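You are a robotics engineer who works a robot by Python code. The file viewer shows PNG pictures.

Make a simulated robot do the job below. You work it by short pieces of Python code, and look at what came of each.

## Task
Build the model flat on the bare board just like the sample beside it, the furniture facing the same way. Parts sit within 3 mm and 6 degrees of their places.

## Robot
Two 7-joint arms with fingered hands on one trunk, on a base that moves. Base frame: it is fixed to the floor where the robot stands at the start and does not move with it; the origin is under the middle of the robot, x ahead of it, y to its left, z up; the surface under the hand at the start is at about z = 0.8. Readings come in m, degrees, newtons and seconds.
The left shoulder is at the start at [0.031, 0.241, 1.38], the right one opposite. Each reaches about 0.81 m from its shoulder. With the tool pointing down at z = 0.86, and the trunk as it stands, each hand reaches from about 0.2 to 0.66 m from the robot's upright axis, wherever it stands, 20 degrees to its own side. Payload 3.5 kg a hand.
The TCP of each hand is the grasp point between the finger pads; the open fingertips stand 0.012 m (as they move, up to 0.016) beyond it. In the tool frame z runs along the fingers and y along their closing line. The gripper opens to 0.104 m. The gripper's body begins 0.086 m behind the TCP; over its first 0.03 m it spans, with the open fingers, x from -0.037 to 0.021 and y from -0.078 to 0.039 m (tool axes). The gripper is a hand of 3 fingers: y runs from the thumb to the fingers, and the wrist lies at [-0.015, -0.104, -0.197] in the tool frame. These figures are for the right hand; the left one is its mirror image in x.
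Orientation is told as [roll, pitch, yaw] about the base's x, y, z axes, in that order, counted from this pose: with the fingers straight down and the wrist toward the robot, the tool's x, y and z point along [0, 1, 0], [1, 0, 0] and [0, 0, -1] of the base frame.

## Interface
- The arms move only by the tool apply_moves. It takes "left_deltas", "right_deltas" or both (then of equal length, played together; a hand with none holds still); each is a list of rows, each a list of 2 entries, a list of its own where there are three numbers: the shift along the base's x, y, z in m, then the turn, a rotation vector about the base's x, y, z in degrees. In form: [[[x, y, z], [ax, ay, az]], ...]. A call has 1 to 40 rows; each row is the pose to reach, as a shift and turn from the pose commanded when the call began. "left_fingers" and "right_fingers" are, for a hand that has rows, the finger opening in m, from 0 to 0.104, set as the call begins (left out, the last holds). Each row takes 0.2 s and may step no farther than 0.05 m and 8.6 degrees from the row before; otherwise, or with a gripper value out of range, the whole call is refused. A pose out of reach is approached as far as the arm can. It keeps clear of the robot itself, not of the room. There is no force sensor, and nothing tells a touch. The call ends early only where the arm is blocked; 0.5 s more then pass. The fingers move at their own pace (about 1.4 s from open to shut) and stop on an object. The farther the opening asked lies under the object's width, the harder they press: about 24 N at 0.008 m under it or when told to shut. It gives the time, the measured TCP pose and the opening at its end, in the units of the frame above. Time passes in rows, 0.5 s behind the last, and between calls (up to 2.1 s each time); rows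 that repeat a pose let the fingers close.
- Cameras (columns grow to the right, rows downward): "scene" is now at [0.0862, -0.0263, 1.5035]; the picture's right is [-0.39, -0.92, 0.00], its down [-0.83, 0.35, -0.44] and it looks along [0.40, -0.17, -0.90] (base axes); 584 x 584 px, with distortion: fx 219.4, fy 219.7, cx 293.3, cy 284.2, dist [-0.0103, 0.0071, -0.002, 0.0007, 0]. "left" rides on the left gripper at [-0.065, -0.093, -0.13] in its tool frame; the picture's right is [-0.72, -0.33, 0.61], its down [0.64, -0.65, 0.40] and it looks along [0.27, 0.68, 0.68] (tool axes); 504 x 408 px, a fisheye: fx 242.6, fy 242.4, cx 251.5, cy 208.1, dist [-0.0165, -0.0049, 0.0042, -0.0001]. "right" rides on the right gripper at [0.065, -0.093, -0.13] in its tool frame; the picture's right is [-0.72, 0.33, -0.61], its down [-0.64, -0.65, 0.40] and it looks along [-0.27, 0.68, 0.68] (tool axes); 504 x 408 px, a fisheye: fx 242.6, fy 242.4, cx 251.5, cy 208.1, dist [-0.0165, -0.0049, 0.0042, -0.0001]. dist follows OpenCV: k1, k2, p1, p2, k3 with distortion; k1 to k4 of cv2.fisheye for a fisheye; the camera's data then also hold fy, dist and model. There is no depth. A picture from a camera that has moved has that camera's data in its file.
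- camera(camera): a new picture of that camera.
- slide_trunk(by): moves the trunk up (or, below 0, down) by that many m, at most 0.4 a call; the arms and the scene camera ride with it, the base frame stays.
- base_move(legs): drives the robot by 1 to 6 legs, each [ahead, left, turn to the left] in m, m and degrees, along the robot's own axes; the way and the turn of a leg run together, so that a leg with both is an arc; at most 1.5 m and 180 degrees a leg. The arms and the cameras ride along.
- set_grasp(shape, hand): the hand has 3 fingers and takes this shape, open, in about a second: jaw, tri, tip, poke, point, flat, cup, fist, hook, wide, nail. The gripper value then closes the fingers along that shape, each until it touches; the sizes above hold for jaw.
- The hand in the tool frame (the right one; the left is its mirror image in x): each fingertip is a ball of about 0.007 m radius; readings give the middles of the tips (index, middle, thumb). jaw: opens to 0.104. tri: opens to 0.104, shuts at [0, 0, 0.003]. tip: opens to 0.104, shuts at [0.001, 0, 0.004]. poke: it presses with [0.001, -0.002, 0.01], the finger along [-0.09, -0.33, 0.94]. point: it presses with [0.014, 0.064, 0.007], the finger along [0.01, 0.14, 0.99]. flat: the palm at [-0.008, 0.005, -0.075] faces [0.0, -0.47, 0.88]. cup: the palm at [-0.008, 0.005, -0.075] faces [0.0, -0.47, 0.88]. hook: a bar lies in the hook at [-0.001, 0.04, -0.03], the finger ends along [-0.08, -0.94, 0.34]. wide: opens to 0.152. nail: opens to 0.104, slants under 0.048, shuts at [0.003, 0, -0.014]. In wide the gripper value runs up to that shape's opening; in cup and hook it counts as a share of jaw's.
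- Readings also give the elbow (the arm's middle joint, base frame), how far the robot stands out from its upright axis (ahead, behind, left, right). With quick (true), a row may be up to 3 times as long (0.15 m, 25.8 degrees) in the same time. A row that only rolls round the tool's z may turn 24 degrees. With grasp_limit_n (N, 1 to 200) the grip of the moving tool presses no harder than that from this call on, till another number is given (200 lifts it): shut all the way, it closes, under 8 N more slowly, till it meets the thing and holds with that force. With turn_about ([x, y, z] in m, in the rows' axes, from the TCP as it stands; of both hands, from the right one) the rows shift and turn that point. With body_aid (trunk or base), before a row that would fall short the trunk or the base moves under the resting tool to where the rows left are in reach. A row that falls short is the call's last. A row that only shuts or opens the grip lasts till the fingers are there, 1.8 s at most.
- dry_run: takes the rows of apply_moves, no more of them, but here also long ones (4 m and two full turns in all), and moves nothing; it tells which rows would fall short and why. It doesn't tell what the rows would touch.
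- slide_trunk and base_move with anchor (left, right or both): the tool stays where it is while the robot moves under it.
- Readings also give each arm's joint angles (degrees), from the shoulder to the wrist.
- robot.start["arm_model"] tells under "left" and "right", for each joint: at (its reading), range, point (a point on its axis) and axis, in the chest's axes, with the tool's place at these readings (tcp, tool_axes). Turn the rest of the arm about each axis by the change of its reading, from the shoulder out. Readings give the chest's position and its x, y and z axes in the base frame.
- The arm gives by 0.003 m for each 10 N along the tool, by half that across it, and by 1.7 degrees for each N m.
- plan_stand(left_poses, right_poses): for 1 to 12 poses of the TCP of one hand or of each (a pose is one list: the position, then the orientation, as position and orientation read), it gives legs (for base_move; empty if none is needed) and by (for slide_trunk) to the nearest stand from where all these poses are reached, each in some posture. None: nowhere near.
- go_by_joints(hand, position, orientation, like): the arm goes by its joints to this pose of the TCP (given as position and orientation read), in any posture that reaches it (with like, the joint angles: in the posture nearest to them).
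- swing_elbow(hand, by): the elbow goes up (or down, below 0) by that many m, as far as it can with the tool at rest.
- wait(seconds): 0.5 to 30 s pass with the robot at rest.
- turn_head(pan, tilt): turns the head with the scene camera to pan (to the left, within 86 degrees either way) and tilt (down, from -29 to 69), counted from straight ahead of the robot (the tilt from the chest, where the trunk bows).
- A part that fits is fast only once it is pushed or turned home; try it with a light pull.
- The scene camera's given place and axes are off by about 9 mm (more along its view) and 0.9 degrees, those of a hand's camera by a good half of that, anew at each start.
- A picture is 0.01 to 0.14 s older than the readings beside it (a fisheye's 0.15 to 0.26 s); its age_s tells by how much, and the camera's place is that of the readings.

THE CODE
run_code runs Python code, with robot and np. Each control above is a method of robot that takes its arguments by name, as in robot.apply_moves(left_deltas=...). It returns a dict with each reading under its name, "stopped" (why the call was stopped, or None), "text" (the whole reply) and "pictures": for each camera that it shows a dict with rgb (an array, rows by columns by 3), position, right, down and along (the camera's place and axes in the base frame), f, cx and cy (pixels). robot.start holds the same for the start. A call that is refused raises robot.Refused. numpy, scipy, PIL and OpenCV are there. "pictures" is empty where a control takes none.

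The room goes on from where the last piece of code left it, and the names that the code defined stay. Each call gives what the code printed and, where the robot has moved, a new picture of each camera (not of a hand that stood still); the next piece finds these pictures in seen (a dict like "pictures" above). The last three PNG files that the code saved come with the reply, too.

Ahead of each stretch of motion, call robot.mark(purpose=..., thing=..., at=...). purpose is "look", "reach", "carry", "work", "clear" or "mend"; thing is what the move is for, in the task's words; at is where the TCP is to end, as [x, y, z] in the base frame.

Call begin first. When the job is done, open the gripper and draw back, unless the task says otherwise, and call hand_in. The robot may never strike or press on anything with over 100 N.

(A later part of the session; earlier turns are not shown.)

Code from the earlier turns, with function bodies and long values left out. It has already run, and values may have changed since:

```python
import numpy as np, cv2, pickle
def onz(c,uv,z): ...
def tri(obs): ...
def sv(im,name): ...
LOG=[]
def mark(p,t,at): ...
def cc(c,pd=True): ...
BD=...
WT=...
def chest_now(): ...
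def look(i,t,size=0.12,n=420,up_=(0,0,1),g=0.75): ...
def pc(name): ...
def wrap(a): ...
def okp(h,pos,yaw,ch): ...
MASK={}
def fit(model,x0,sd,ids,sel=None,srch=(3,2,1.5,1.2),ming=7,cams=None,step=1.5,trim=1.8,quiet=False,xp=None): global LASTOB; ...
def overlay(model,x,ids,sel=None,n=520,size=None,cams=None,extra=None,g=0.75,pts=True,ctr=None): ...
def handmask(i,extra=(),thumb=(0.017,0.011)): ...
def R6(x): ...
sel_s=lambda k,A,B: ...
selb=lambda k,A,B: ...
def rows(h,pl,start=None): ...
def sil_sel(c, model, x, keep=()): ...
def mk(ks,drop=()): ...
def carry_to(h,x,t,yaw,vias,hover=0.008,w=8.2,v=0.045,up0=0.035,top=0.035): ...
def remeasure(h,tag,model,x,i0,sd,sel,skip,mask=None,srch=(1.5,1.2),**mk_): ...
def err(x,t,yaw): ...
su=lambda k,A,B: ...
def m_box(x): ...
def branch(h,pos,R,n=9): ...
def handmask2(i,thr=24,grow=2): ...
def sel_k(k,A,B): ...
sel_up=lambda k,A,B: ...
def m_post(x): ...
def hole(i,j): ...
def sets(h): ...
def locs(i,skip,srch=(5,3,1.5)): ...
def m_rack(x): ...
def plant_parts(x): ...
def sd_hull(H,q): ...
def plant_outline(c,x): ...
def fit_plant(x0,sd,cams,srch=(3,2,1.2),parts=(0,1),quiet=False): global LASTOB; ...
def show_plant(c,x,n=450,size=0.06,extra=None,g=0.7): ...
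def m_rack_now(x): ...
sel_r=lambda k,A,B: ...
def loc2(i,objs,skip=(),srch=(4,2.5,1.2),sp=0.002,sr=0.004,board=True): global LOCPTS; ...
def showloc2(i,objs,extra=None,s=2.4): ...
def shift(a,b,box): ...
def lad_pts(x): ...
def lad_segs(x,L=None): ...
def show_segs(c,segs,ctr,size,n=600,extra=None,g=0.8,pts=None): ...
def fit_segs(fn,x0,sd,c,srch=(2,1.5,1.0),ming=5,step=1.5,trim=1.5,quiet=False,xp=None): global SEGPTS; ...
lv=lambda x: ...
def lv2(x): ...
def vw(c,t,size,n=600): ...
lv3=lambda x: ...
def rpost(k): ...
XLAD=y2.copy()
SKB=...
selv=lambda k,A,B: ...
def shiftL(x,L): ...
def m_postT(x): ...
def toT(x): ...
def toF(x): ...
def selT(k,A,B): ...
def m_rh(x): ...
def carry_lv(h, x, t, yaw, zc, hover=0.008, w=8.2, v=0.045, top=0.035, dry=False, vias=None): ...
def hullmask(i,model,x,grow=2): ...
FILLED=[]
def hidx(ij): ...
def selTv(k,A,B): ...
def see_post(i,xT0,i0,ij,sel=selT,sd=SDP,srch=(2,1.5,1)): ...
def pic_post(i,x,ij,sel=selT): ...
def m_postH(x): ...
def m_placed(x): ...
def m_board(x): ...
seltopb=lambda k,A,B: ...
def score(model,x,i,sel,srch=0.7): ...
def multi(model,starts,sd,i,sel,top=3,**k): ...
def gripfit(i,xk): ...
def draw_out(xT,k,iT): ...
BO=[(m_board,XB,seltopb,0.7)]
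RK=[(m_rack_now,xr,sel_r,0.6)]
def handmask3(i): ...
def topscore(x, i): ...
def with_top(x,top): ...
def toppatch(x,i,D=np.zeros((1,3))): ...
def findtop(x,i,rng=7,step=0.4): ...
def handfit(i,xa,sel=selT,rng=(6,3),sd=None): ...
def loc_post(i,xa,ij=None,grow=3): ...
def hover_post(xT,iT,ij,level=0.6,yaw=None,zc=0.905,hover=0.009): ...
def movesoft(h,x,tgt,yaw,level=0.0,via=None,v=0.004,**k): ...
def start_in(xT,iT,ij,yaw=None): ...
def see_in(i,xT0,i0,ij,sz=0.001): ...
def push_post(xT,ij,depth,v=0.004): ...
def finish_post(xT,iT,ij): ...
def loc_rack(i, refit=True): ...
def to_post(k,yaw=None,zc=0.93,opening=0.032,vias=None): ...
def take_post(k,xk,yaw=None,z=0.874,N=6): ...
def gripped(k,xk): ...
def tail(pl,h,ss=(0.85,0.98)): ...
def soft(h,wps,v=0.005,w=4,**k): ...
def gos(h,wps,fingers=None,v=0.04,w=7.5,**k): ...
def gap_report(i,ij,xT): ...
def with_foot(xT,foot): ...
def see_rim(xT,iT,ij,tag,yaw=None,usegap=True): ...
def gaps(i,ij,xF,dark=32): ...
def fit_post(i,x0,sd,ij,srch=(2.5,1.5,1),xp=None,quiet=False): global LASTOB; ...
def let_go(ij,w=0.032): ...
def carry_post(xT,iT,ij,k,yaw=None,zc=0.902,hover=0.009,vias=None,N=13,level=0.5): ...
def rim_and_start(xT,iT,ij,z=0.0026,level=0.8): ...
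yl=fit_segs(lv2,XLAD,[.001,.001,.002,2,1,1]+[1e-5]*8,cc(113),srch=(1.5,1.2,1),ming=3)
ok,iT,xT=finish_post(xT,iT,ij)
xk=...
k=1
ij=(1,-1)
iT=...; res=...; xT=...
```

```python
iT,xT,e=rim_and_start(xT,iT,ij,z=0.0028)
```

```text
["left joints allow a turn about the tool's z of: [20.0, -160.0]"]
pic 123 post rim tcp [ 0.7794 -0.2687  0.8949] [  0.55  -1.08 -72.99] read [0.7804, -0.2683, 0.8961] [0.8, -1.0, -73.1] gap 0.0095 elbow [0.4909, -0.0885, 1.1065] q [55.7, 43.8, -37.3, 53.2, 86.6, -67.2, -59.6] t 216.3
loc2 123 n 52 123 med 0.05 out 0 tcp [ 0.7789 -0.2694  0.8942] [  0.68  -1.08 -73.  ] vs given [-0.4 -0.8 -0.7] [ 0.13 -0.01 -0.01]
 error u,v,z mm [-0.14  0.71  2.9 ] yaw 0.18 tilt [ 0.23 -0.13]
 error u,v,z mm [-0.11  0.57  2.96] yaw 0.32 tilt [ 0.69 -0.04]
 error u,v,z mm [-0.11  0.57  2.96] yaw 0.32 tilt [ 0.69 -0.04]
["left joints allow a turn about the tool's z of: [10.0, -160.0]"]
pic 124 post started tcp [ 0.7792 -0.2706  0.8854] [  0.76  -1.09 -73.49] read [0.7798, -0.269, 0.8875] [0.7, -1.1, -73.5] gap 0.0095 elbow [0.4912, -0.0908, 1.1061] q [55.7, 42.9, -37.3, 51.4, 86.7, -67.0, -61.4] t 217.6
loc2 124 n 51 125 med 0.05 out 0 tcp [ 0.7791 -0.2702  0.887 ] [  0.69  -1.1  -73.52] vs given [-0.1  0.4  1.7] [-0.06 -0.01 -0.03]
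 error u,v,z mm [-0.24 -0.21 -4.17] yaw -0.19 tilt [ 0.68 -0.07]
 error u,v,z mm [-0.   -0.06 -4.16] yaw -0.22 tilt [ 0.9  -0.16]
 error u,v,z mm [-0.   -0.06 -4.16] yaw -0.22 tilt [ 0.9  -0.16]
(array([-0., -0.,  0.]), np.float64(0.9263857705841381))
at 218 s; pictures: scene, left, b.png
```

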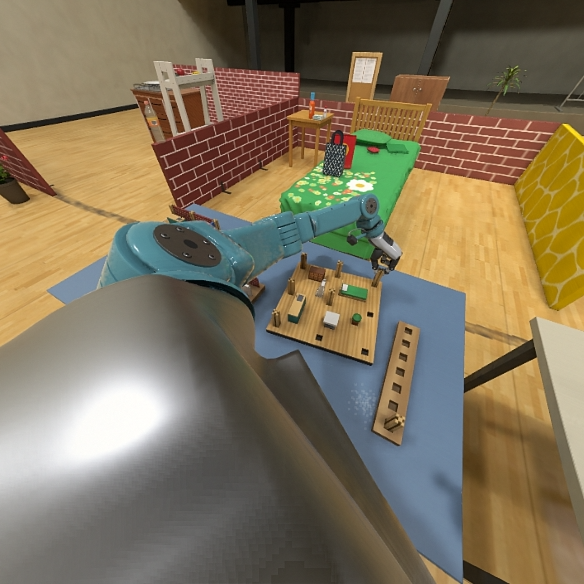

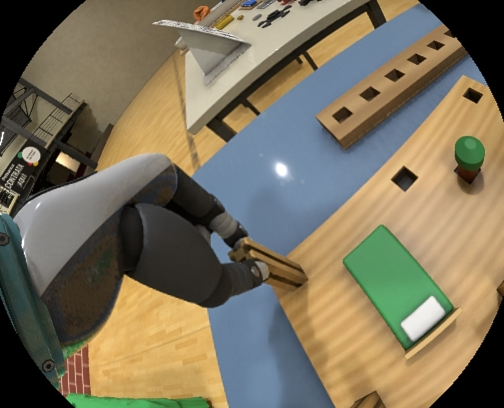

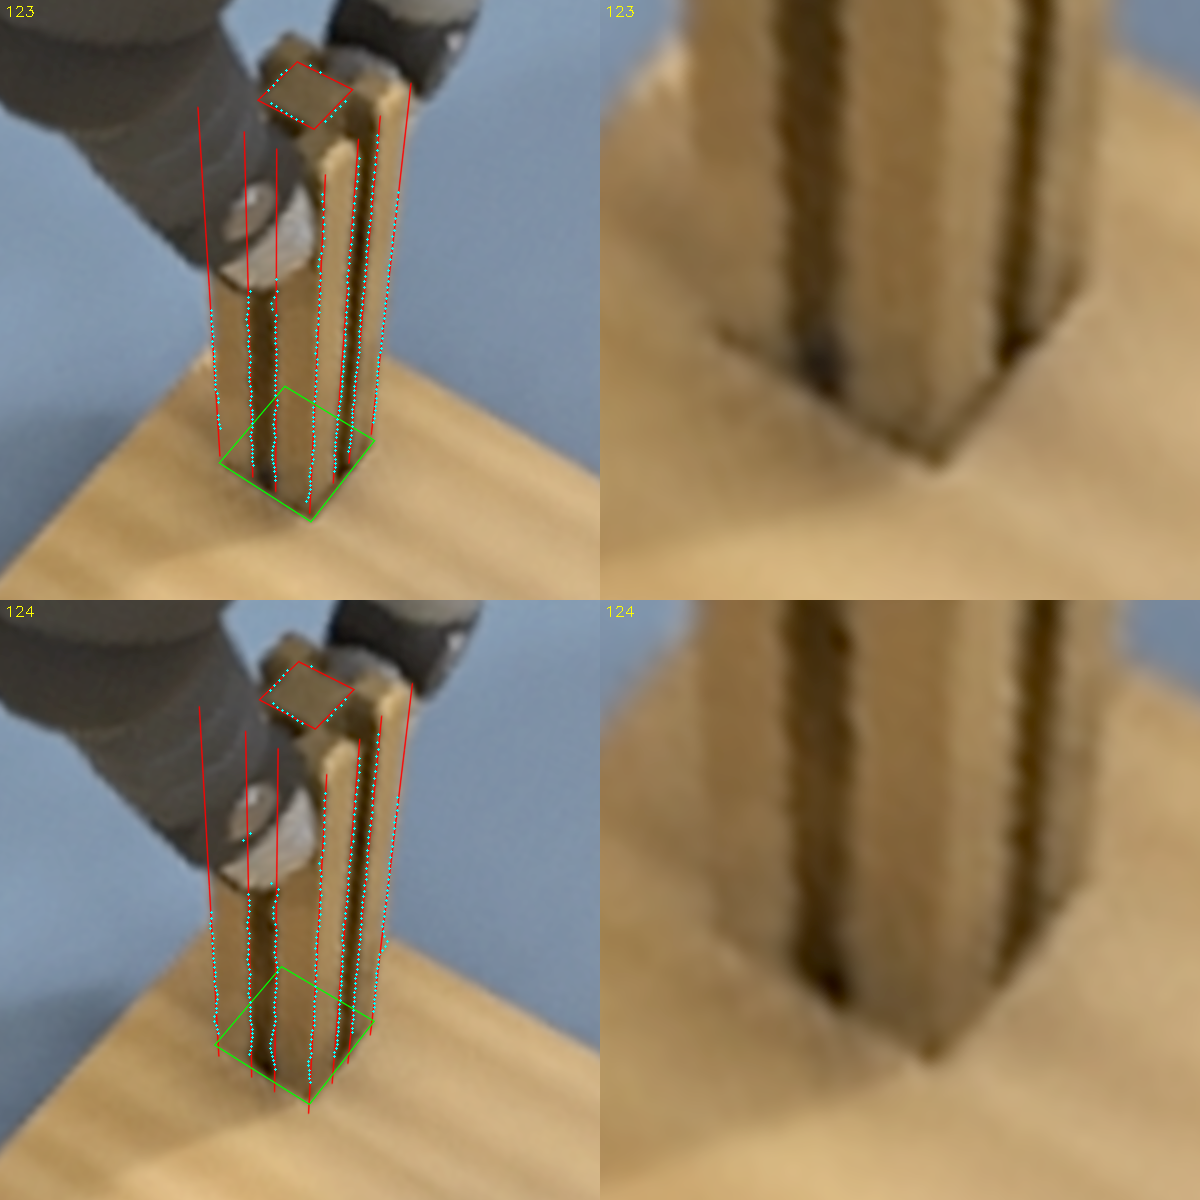

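```python
ok,iT,xT=finish_post(xT,iT,ij); print(ok)
ch=chest_now()
for yw in (-79.5,-169.5,10.5): print(yw,[round(okp('left',rpost(0)+[0,0,dz],yw,ch)) for dz in(0.057,0.11,0.14)],[round(okp('left',hole(0,-1)+[0,0,dz],yw+8.6,ch)) for dz in(0.05,0.14)])
def loc_rack(i,refit=True):
    loc2(i,BO+RK,skip=SKB+tuple(hidx(q) for q in FILLED))
if ok:
    res=to_post(0,opening=0.030,zc=0.92)
    if res: i,xk=res; sv(np.hstack(overlay(m_post,xk,[i],sel=selv,n=500,size=0.1)),'b.png')
```

```text
push [  0.1   0.9 -13.6]
["left joints allow a turn about the tool's z of: [10.0, -160.0]"]
pic 125 post home tcp [ 0.78   -0.2688  0.8759] [  0.68  -1.36 -73.36] read [0.7804, -0.2704, 0.8762] [0.7, -1.3, -73.4] gap 0.0079 elbow [0.4919, -0.0982, 1.1021] q [55.5, 41.8, -37.0, 48.9, 86.9, -66.2, -63.5] t 219.3
loc2 125 n 47 125 med 0.06 out 0 tcp [ 0.7798 -0.2696  0.8767] [  0.78  -1.35 -73.46] vs given [-0.2 -0.9  0.7] [ 0.1   0.01 -0.09]
 error u,v,z mm [  0.99  -0.1  -14.54] yaw 0.00 tilt [ 0.68 -0.31]
 error u,v,z mm [  0.46  -0.14 -14.48] yaw -0.08 tilt [0.17 0.35]
 top above board 66.0
["left joints allow a turn about the tool's z of: [10.0, -160.0]"]
pic 126 post free tcp [ 0.7804 -0.2694  0.8745] [  0.59  -1.03 -73.47] read [0.7803, -0.2694, 0.874] [0.8, -1.0, -73.5] gap 0.0392 elbow [0.4919, -0.0952, 1.098] q [55.4, 41.7, -37.1, 48.7, 86.8, -66.1, -63.7] t 221.0
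loc2 126 n 46 118 med 0.06 out 0 tcp [ 0.7797 -0.2693  0.8732] [  0.66  -1.02 -73.49] vs given [-0.7  0.1 -1.2] [ 0.07  0.02 -0.02]
 error u,v,z mm [  0.    0.  -15.7] yaw 0.00 tilt [0. 0.]
 error u,v,z mm [ -0.05   0.22 -15.12] yaw 0.32 tilt [0.37 0.42]
 top above board 65.4
True
-79.5 [14, 8, 6] [49, 42]
-169.5 [47, 43, 41] [17, 23]
10.5 [12, 12, 12] [35, 28]
DRY: every row is in reach
["left joints allow a turn about the tool's z of: [220.0, -60.0]"]
pic 127 over post 0 tcp [ 0.4124 -0.4773  0.9026] [ -0.11  -0.3  -79.66] read [0.4104, -0.4762, 0.9029] [0.0, -0.1, -79.5] gap 0.0318 elbow [0.4276, -0.1053, 1.0189] q [34.8, 35.6, -58.0, 132.8, 35.1, -75.5, 18.4] t 224.5
loc2 127 n 0 148 med 0.06 out 3 tcp [ 0.4118 -0.4773  0.9023] [ -0.04  -0.31 -79.67] vs given [-0.6  0.  -0.2] [ 0.08 -0.02 -0.01]
 post 0 off [ 0.15 -0.13 -0.  ] yaw,tilt [11.45 -0.34 -0.26]
at 225 s; pictures: scene, left, a.png, b.png
```

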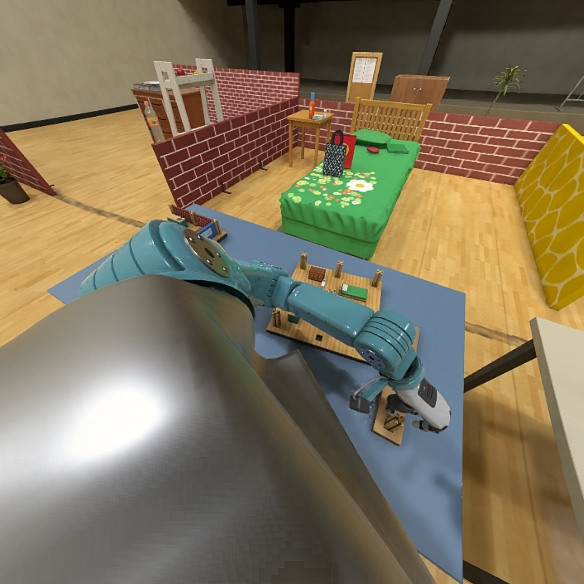

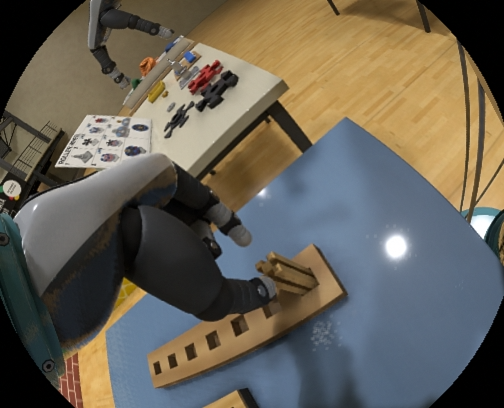

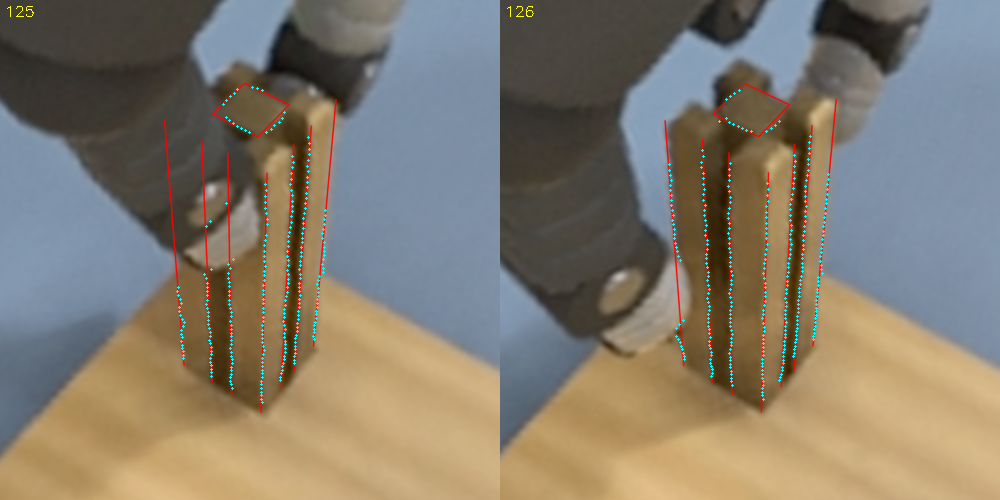

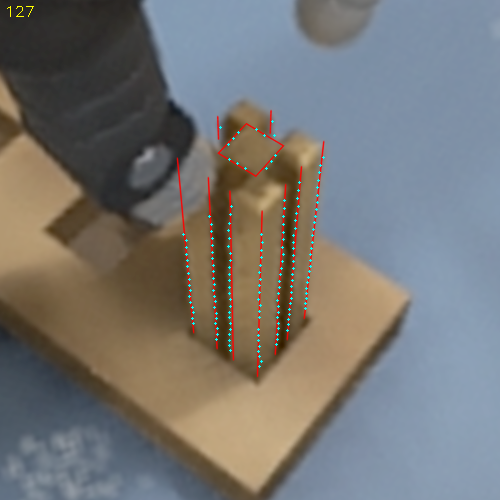

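```python
k=0; ij=(0,-1); t=hole(*ij)
res=take_post(k,xk,N=13,z=0.8755)
if res:
    iT,xT=res; sv(overlay(m_postT,xT,[iT],sel=selTv,n=500,size=0.1)[0],'a.png')
    if np.abs(xT[4:6]).max()<4:
        res=carry_post(xT,iT,ij,k,hover=0.010,zc=0.876)
        if res: iT,xT=res; sv(pic_post(iT,xT,ij),'b.png')
```

```text
["left joints allow a turn about the tool's z of: [220.0, -80.0]"]
pic 128 around post tcp [ 0.4114 -0.4746  0.8745] [ -0.39   0.39 -79.68] read [0.4097, -0.4755, 0.8765] [-0.4, 0.3, -79.7] gap 0.0283 elbow [0.4161, -0.0978, 1.0138] q [32.1, 36.2, -59.4, 129.8, 32.8, -71.3, 16.8] t 225.4
loc2 128 n 0 152 med 0.05 out 3 tcp [ 0.4107 -0.4746  0.8754] [ -0.3    0.27 -79.67] vs given [-0.7  0.   0.9] [ 0.09 -0.13  0.01]
 post off the pinch [ 0.17  1.27 -0.  ] [[0.0002, 0.0202, 0.0035], [0.0087, -0.0041, -0.0485], [-0.0001, -0.0189, 0.0024]]
["left joints allow a turn about the tool's z of: [220.0, -80.0]"]
pic 129 post gripped tcp [ 0.4112 -0.4745  0.8746] [ -0.39   0.41 -79.7 ] read [0.4095, -0.4755, 0.8766] [-0.4, 0.3, -79.7] gap 0.0114 elbow [0.4161, -0.0978, 1.0138] q [32.1, 36.2, -59.4, 129.8, 32.8, -71.3, 16.8] t 226.9
loc2 129 n 0 139 med 0.06 out 0 tcp [ 0.4106 -0.4745  0.8752] [ -0.32   0.19 -79.72] vs given [-0.6 -0.   0.6] [ 0.07 -0.21 -0.02]
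 gripped: ncc 0.81 [-0.0004  0.0004  0.0001] yaw,tilt [12.42 -1.31  1.89] in tool [ 1.4 -0.2  3.8] [[-0.0015, 0.0091, 0.0033], [0.0095, -0.0035, -0.0528], [0.0003, -0.0112, 0.0017]]
DRY: every row is in reach
["left joints allow a turn about the tool's z of: [150.0, -110.0]"]
pic 130 post over hole tcp [ 0.6578 -0.3139  0.9022] [  0.81   0.62 -71.69] read [0.6568, -0.3143, 0.9016] [0.8, 0.7, -71.6] gap 0.0089 elbow [0.44, -0.0132, 1.1004] q [38.2, 57.4, -38.3, 98.4, 76.4, -58.6, -24.4] t 230.0
loc2 130 n 40 122 med 0.06 out 0 tcp [ 0.6556 -0.3145  0.9036] [  0.77   0.63 -71.64] vs given [-2.2 -0.5  1.3] [-0.05  0.01  0.05]
 scores [238, 237, 237, 237]
 top shift [ 0.6 -1.8  0. ] ncc 0.85 yaw,tilt [21.76  0.09  2.61] top in tool [  1.9   0.9 -10.2] axis [3.2 0.3]
loc2 130 n 45 122 med 0.06 out 0 tcp [ 0.6557 -0.3144  0.9036] [  0.74   0.63 -71.65] vs given [-2.2 -0.4  1.4] [-0.08  0.01  0.04]
 fit_post n 365 bottom 12 top 23 top in tool [  1.8   1.  -10.2] axis [2.9 0. ]
 error u,v,z mm [-3.34 -1.17 12.62] yaw 2.49 tilt [-0.06  2.21]
at 230 s; pictures: scene, left, a.png, b.png
```

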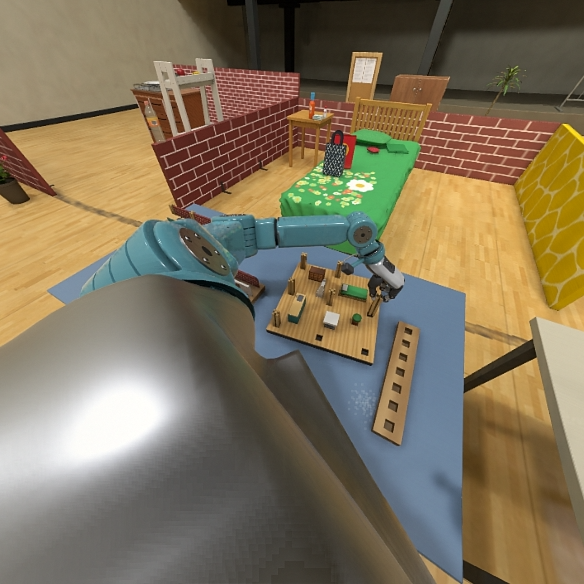

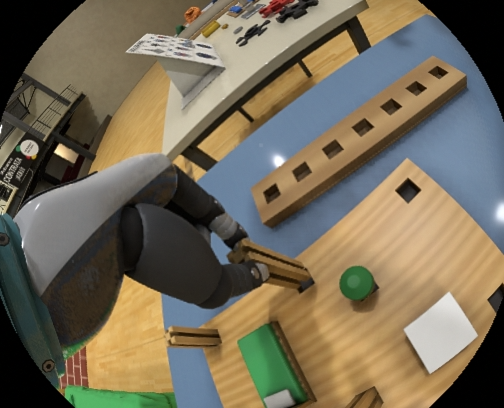

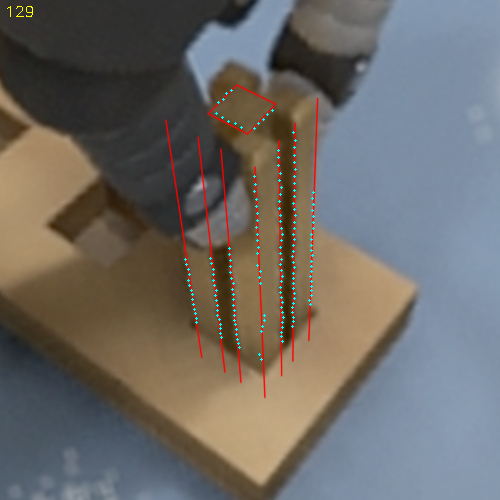

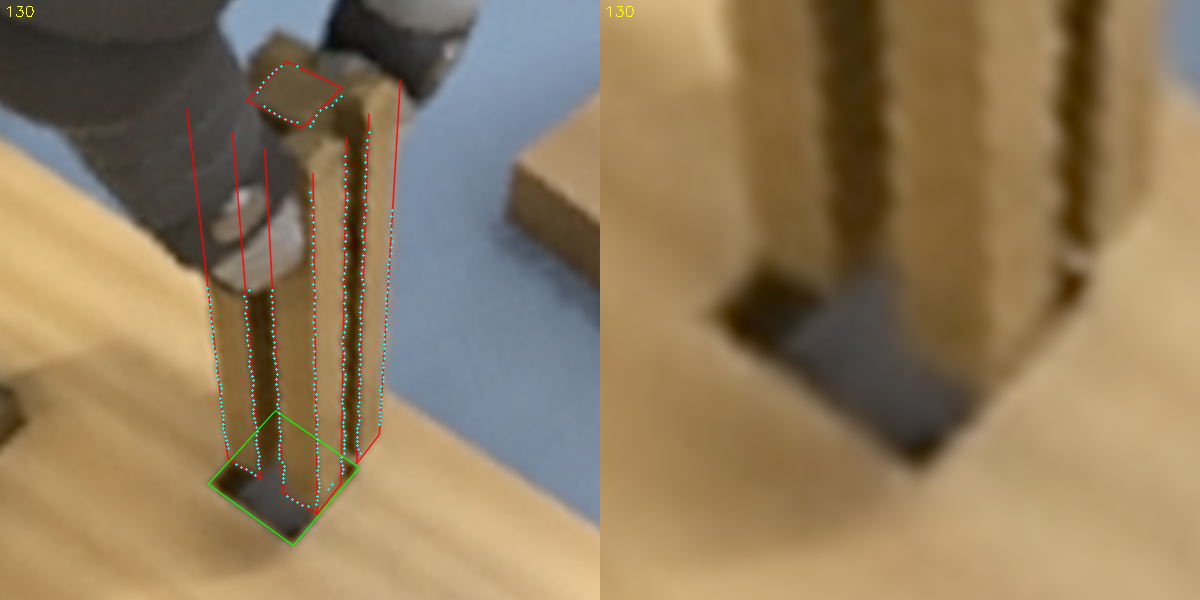

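```python
iT,xT,e=rim_and_start(xT,iT,ij,z=0.0028)
```

```text
["left joints allow a turn about the tool's z of: [150.0, -250.0]"]
pic 131 post rim tcp [ 0.6561 -0.3121  0.8931] [  2.26   0.17 -74.13] read [0.6556, -0.312, 0.8935] [2.2, 0.3, -74.2] gap 0.0089 elbow [0.4401, -0.0116, 1.0979] q [37.1, 57.3, -38.5, 97.6, 77.1, -57.1, -28.8] t 231.2
loc2 131 n 35 123 med 0.06 out 0 tcp [ 0.6559 -0.3119  0.893 ] [  2.28   0.18 -74.18] vs given [-0.2  0.3 -0. ] [ 0.01  0.01 -0.05]
 error u,v,z mm [-0.46  0.55  2.03] yaw -0.05 tilt [0.03 0.61]
 error u,v,z mm [-0.53  0.68  2.05] yaw 0.27 tilt [0.07 0.77]
 error u,v,z mm [-0.53  0.68  2.05] yaw 0.27 tilt [0.07 0.77]
["left joints allow a turn about the tool's z of: [150.0, -120.0]"]
pic 132 post started tcp [ 0.656  -0.3122  0.8865] [  2.16   0.2  -74.23] read [0.6582, -0.3135, 0.8865] [2.2, 0.3, -74.2] gap 0.0089 elbow [0.4368, -0.0124, 1.0961] q [36.8, 56.8, -38.7, 96.9, 76.8, -56.6, -29.3] t 232.3
loc2 132 n 36 117 med 0.06 out 0 tcp [ 0.6565 -0.3128  0.8884] [  2.26   0.17 -74.2 ] vs given [ 0.5 -0.6  1.9] [ 0.1  -0.03  0.03]
 error u,v,z mm [-0.28 -0.39 -2.54] yaw 0.25 tilt [0.06 0.78]
 error u,v,z mm [-0.21 -0.23 -2.52] yaw 0.12 tilt [0.23 0.8 ]
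 error u,v,z mm [-0.21 -0.23 -2.52] yaw 0.12 tilt [0.23 0.8 ]
(array([-0.    , -0.0004,  0.    ]), np.float64(0.8489302254750961))
at 232 s; pictures: scene, left, b.png
```

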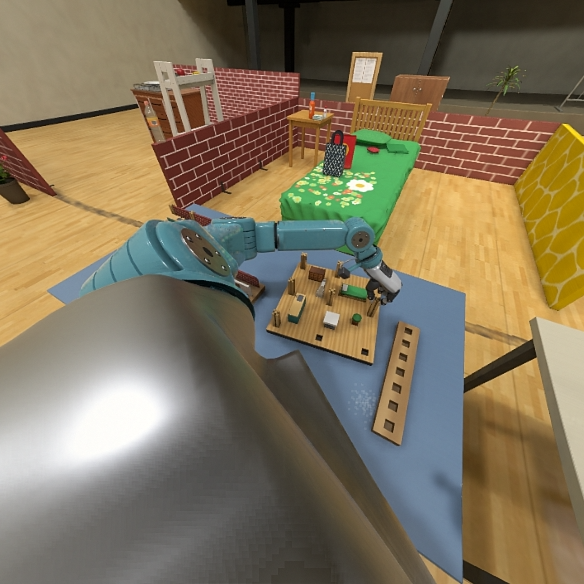

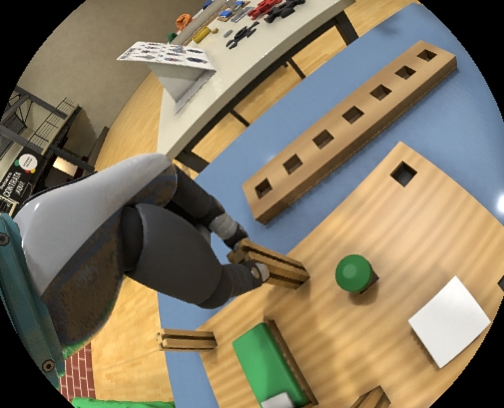

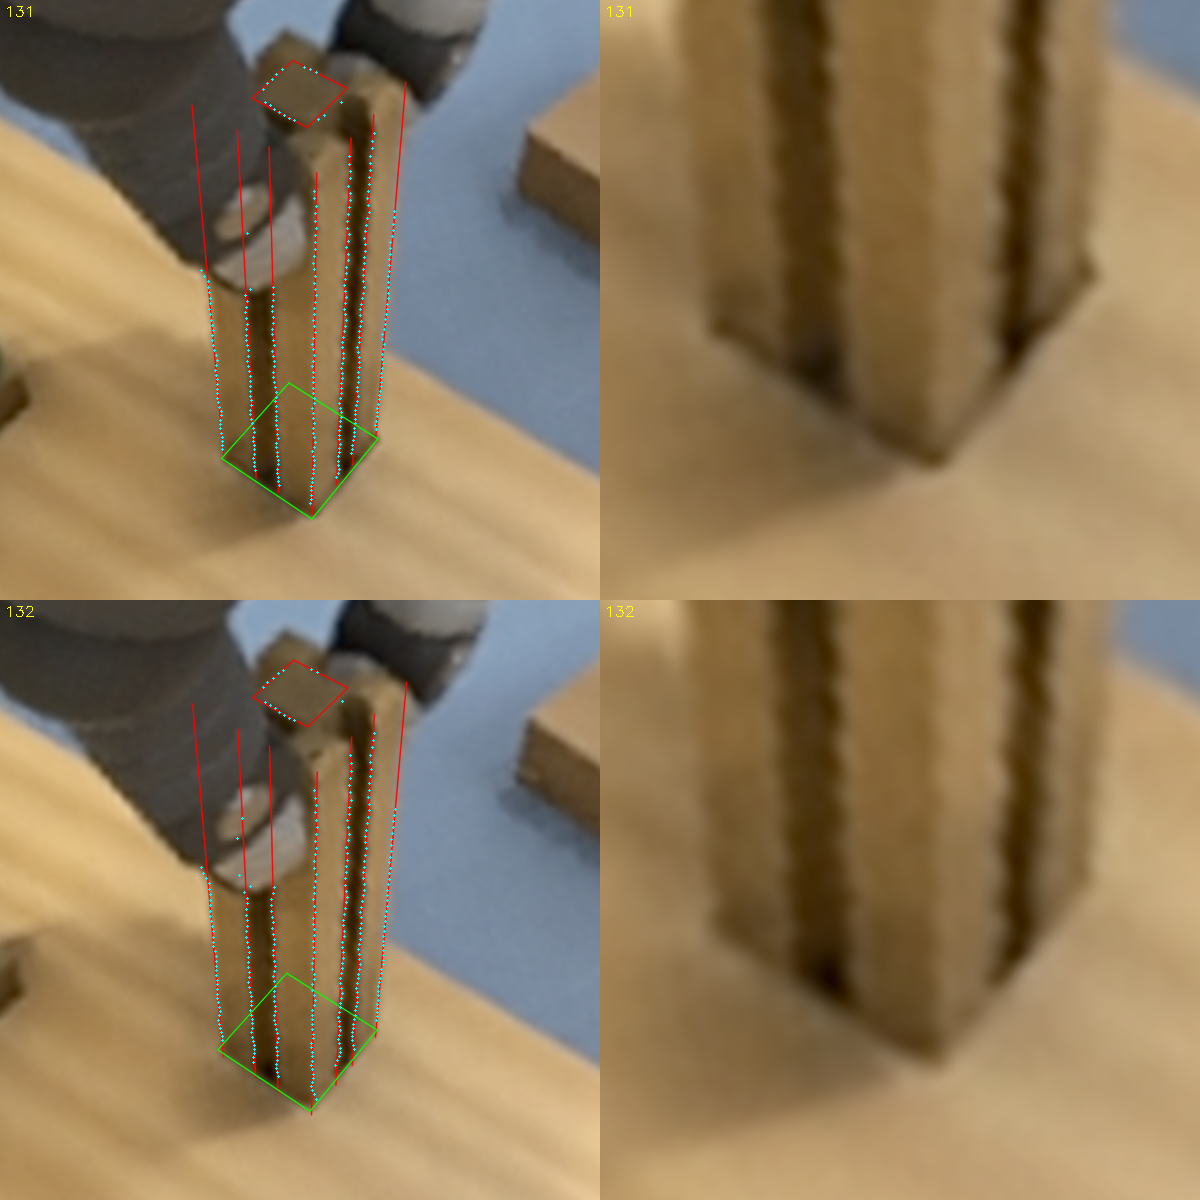

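```python
ok,iT,xT=finish_post(xT,iT,ij); print(ok)
print(WT)
print([(c['id'],c['cam'],c['tag'],c['position'].round(2).tolist()) for c in LOG[:20]])
wr=np.array([0.40,0.08,0.84])
ims=[look(j,wr,0.42,600,g=0.8)['rgb'] for j in (1,6,13,17,40,65)]
sv(np.vstack([np.hstack(ims[:3]),np.hstack(ims[3:])]),'b.png')
```

```text
push [ -0.6   0.4 -15.3]
["left joints allow a turn about the tool's z of: [150.0, -120.0]"]
pic 133 post home tcp [ 0.6578 -0.3125  0.8749] [  2.62  -0.14 -74.41] read [0.656, -0.3127, 0.8756] [2.8, 0.0, -74.4] gap 0.0089 elbow [0.4361, -0.014, 1.0913] q [35.5, 56.3, -38.9, 95.9, 76.5, -54.8, -30.8] t 233.6
loc2 133 n 37 118 med 0.06 out 1 tcp [ 0.656  -0.3122  0.875 ] [  2.71  -0.11 -74.46] vs given [-1.8  0.4  0.1] [ 0.09  0.03 -0.05]
 error u,v,z mm [  0.01   0.15 -15.93] yaw 0.00 tilt [0.09 0.28]
 error u,v,z mm [ -0.32   0.15 -15.89] yaw 0.12 tilt [0.24 0.62]
 top above board 64.6
["left joints allow a turn about the tool's z of: [150.0, -120.0]"]
pic 134 post free tcp [ 0.6561 -0.3121  0.8713] [  2.64   0.21 -74.47] read [0.6565, -0.3129, 0.8719] [2.6, 0.3, -74.5] gap 0.0365 elbow [0.4366, -0.0165, 1.0906] q [35.4, 56.1, -39.1, 95.5, 76.3, -54.7, -31.0] t 235.3
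loc2 134 n 37 110 med 0.07 out 0 tcp [ 0.6556 -0.3114  0.8713] [  2.61   0.22 -74.43] vs given [-0.5  0.6 -0. ] [-0.02  0.02  0.04]
 error u,v,z mm [  0.    0.  -15.7] yaw 0.00 tilt [0. 0.]
 error u,v,z mm [  0.41  -1.03 -15.01] yaw 0.22 tilt [ 0.1  -0.39]
 top above board 65.5
True
{'W1': (np.float64(-0.06554808794300887), np.float64(0.13109617588601774), -71), 'W2': (np.float64(0.06554808794300887), np.float64(0.13109617588601774), -71), 'W3': (np.float64(0.13109617588601774), np.float64(0.06554808794300887), 19), 'W4': (np.float64(0.13109617588601774), np.float64(-0.06554808794300887), 19), 'W5': (np.float64(0.06554808794300887), 0, -71), 'W6': (0, np.float64(-0.06554808794300887), 19), 'W7': (np.float64(0.06554808794300887), np.float64(-0.13109617588601774), -71)}
[(0, 'scene', 'start', [0.09, -0.03, 1.5]), (1, 'left', 'start', [0.32, -0.05, 1.26]), (2, 'right', 'start', [0.26, -0.26, 1.21]), (3, 'left', 'sample1', [0.37, 0.48, 1.16]), (4, 'scene', 'sample1', [0.09, -0.03, 1.5]), (5, 'right', 'low1', [0.27, -0.26, 1.0]), (6, 'scene', 'low1', [0.14, -0.03, 1.3]), (7, 'left', 'low1', [0.37, 0.48, 1.16]), (8, 'right', 'counter hover', [0.37, -0.27, 1.03]), (9, 'scene', 'counter hover', [0.14, -0.03, 1.3]), (10, 'right', 'counter near', [0.32, -0.23, 1.0]), (11, 'right', 'counter near rest', [0.32, -0.23, 1.0]), (12, 'right', 'counter gripped', [0.32, -0.23, 0.96]), (13, 'right', 'counter over patch', [0.42, -0.09, 0.99]), (14, 'scene', 'counter over patch', [0.14, -0.03, 1.3]), (15, 'right', 'counter at rim', [0.41, -0.09, 0.98]), (16, 'right', 'counter in', [0.41, -0.1, 0.98]), (17, 'right', 'counter left', [0.39, -0.17, 1.09]), (18, 'scene', 'counter left', [0.14, -0.03, 1.3]), (19, 'left', 'over sample ladder', [0.56, 0.45, 1.09])]
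at 236 s; pictures: scene, left, a.png, b.png
```

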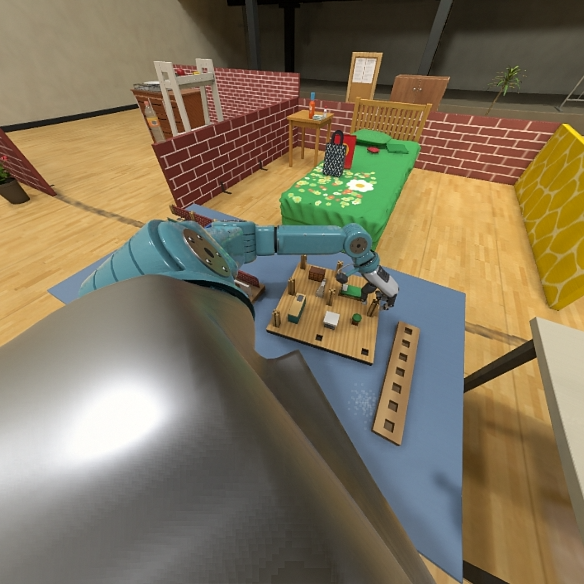

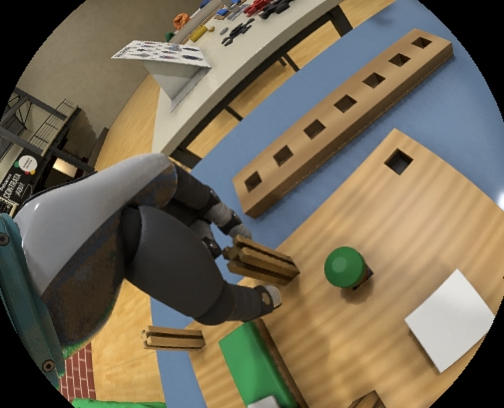

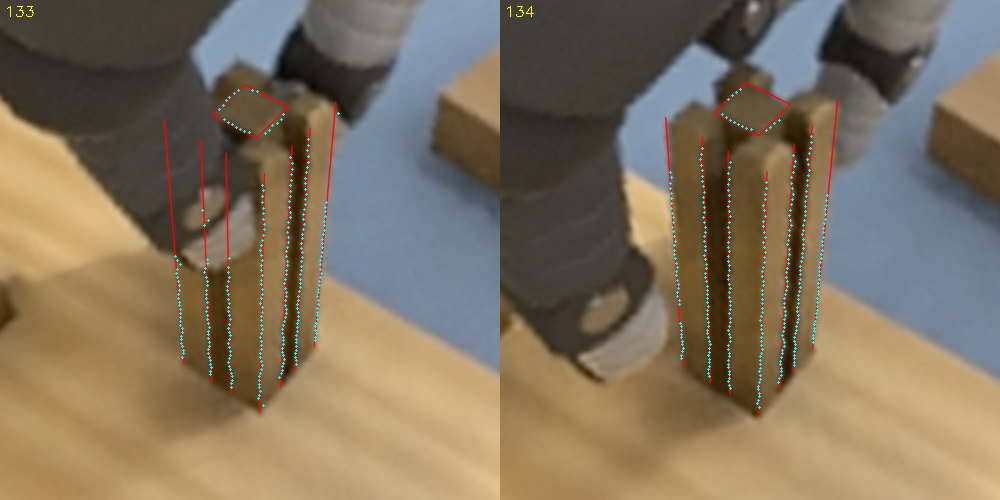

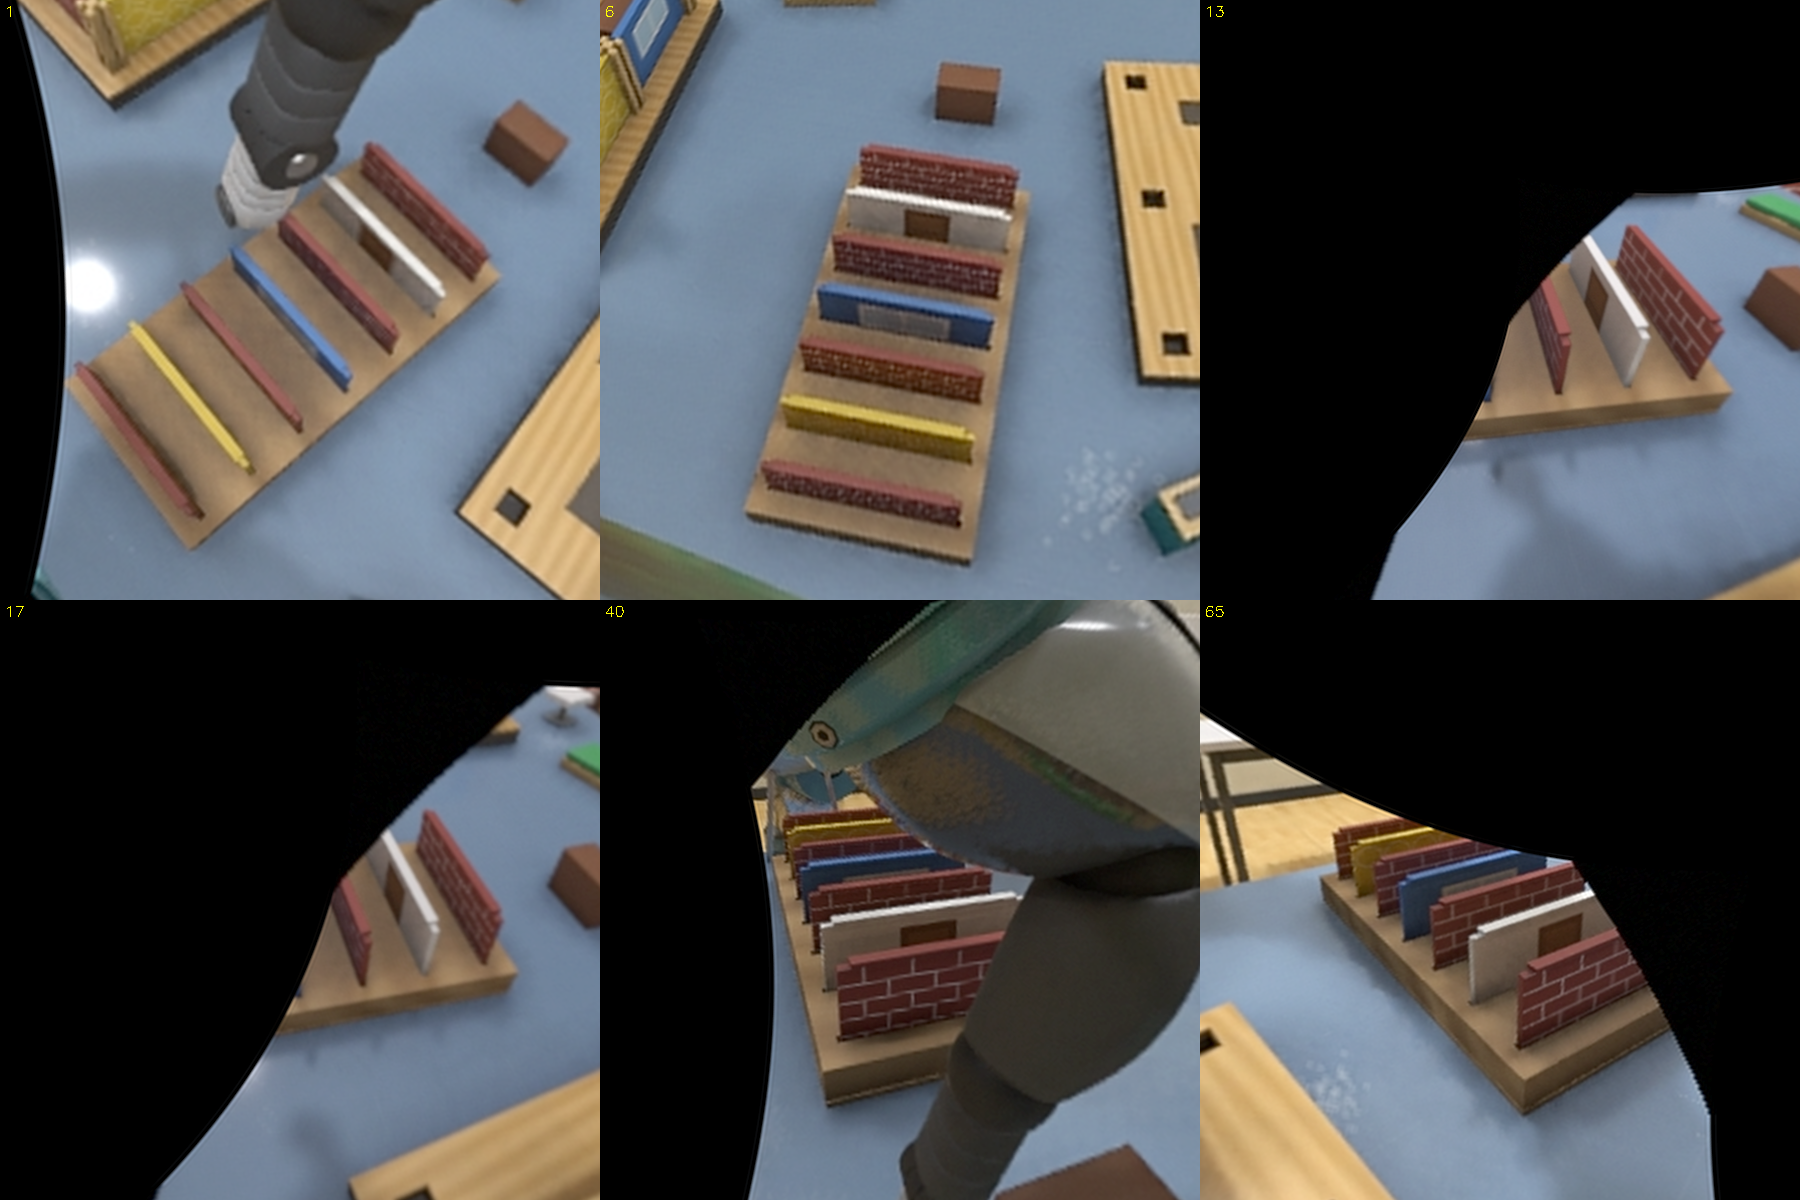

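```python
v1=look(65,[0.52,0.06,0.845],0.14,800,g=0.8); v2=look(40,[0.52,0.06,0.845],0.14,800,g=0.8); v3=look(13,[0.52,0.08,0.845],0.18,800,g=0.8); v4=look(1,[0.40,0.08,0.84],0.40,800,g=0.8)
sv(np.vstack([np.hstack([v1['rgb'],v2['rgb']]),np.hstack([v3['rgb'],v4['rgb']])]),'b.png')
```

```text
at 236 s; pictures: b.png
```

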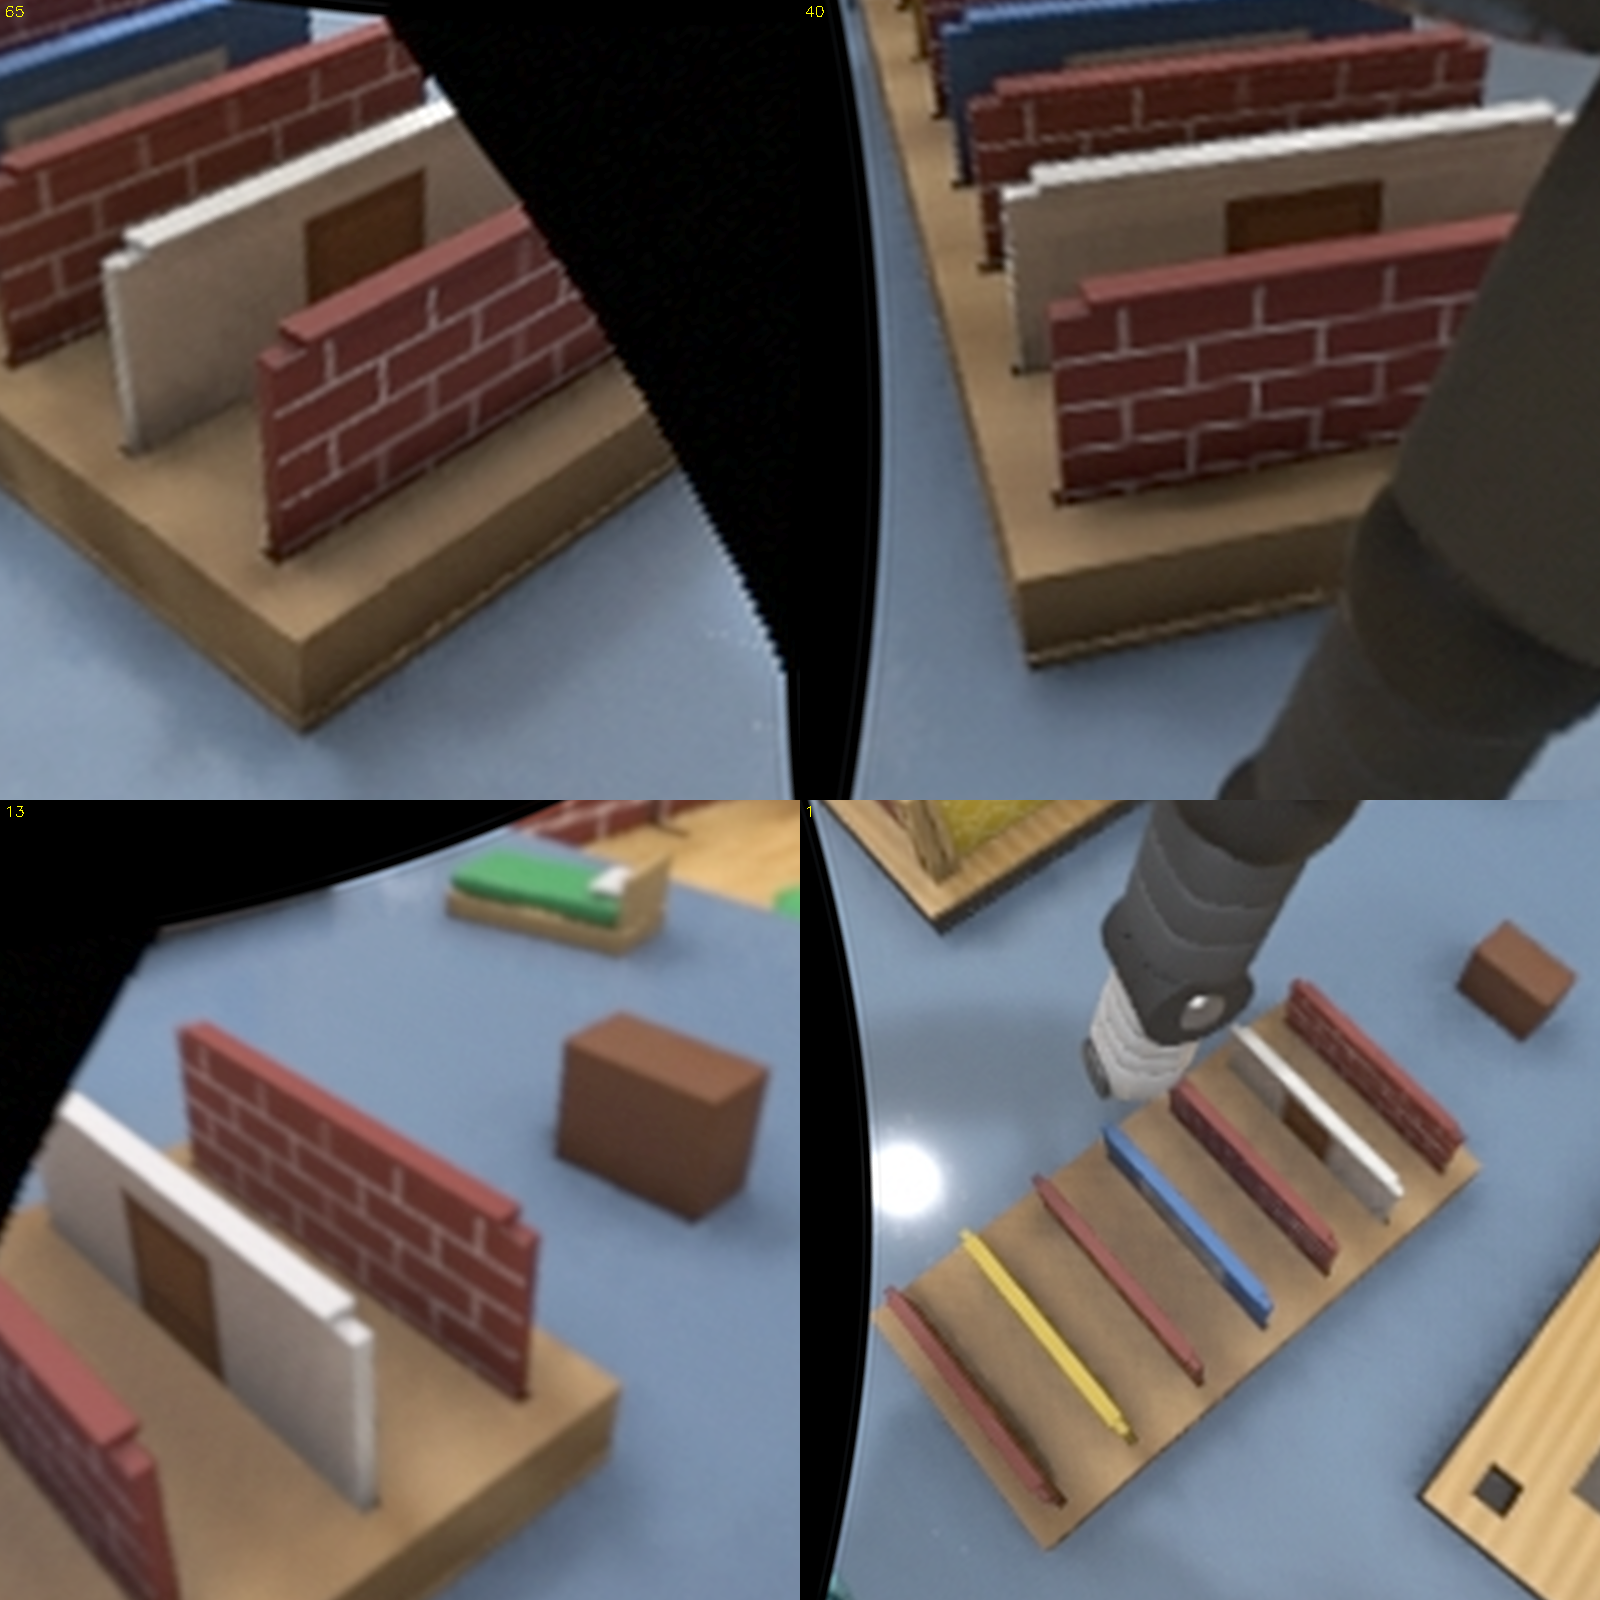

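```python
for nm,o in dict(rack_corner=[(v1,(302,640)),(v2,(220,582)),(v3,(622,582)),(v4,(680,365))],rack_bot=[(v1,(300,735)),(v2,(228,668)),(v3,(612,645))],
                 wall_foot=[(v1,(270,556)),(v2,(258,498)),(v3,(526,596))],tongue_top=[(v1,(265,356)),(v2,(251,309)),(v3,(533,438))],cap=[(v1,(288,333)),(v2,(285,289)),(v3,(511,411))],
                 white_tongue=[(v1,(110,263)),(v2,(204,193)),(v3,(365,538))]).items():
    X,r=tri([(c,np.array(u,float)) for c,u in o]); print(nm,X.round(4),[list(a) for a in r])
print(onz(v4,[[247,748],[72,514],[680,365]],0.8225).round(4))
print(onz(v4,[[250,698],[88,493],[330,630],[165,436],[662,335],[495,185]],0.862).round(4))
```

```text
rack_corner [0.5405 0.0261 0.823 ] [[np.float64(-1.8), np.float64(-2.7)], [np.float64(-4.4), np.float64(6.0)], [np.float64(-4.7), np.float64(-2.2)], [np.float64(0.5), np.float64(-0.3)]]
rack_bot [0.5414 0.0256 0.8026] [[np.float64(5.0), np.float64(-8.1)], [np.float64(-5.9), np.float64(5.4)], [np.float64(-0.5), np.float64(2.0)]]
wall_foot [0.5205 0.0327 0.8238] [[np.float64(2.4), np.float64(-4.7)], [np.float64(-7.0), np.float64(6.4)], [np.float64(-3.8), np.float64(-1.8)]]
tongue_top [0.5198 0.0343 0.8643] [[np.float64(0.8), np.float64(-2.2)], [np.float64(-6.7), np.float64(6.7)], [np.float64(-4.9), np.float64(-4.3)]]
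cap [0.5189 0.0398 0.867 ] [[np.float64(3.7), np.float64(-6.4)], [np.float64(-8.2), np.float64(8.1)], [np.float64(-3.9), np.float64(-1.7)]]
white_tongue [0.4791 0.0267 0.8644] [[np.float64(0.8), np.float64(-2.5)], [np.float64(-5.4), np.float64(6.1)], [np.float64(-4.8), np.float64(-4.5)]]
[[ 0.2569 -0.0242  0.8225]
 [ 0.2322  0.1168  0.8225]
 [ 0.5405  0.0262  0.8225]]
[[ 0.2731 -0.0096  0.862 ]
 [ 0.2506  0.107   0.862 ]
 [ 0.3158 -0.0025  0.862 ]
 [ 0.2927  0.1137  0.862 ]
 [ 0.5227  0.0365  0.862 ]
 [ 0.4991  0.1494  0.862 ]]
at 236 s; pictures: none, as the robot has not moved
```

```python
WALLS_LEFT=list(range(7))
def m_wrack(x): # pose6 (top centre), L, W, pitch, t, Lw, H (plate top over rack), tc, Lc, hc
    L,W,pt,th,Lw,H,tc,Lc,hc=x[6:15]; bx=[([-L/2,-W/2,-0.022],[L/2,W/2,0])]
    for k in WALLS_LEFT:
        a=(k-3)*pt; bx.append(([a-th/2,-Lw/2,0],[a+th/2,Lw/2,H])); bx.append(([a-tc/2,-Lc/2,H],[a+tc/2,Lc/2,H+hc]))
    return R6(x),np.array(x[:3]),bx
def sel_w(k,A,B):
    if k<12: return min(A[2],B[2])>-0.001
    if (k//12)%2==1: return abs(A[2]-B[2])>0.01
    return abs(A[1]-B[1])>0.05 and A[2]>xw[11]+0.001 or (abs(A[0]-B[0])>0.003 and A[2]>xw[11]+0.001)
c0=(np.array([0.2322,0.1168])+np.array([0.5405,0.0262]))/2
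xw=np.r_[c0,0.8228,10.05,0,0,0.288,0.143,0.0423,0.004,0.1205,0.0413,0.007,0.109,0.003]
ids=[1,13,17,40,64,65,67]
for j in ids:
    if j not in MASK: handmask(j,thumb=(0.015,0.009))
xw=fit(m_wrack,xw,[.002,.002,.001,.5,1e-3,1e-3,.003,.003,.0005,.0005,.001,.001,.001,.002,.0007],ids,sel=sel_w,srch=(2,1.5,1.2))
ims=overlay(m_wrack,xw,[1,13,40,65],sel=sel_w,n=800,size=0.3,ctr=[0.45,0.07,0.84])
sv(np.vstack([np.hstack(ims[:2]),np.hstack(ims[2:])]),'b.png')
```

```text
fit [ 0.386   0.071   0.8223  9.9852  0.     -0.      0.2898  0.1443  0.042   0.0039  0.1208  0.0411  0.007   0.1085  0.0029] 
 sd [0.     0.0001 0.0001 0.0145 0.001  0.001  0.0001 0.0002 0.     0.0001 0.0002 0.0006 0.     0.0003 0.0006] [(1, 811, 0.19), (13, 431, 0.17), (17, 242, 0.1), (40, 480, 0.86), (64, 650, 0.14), (65, 600, 0.13), (67, 564, 0.15)]
at 236 s; pictures: b.png
```

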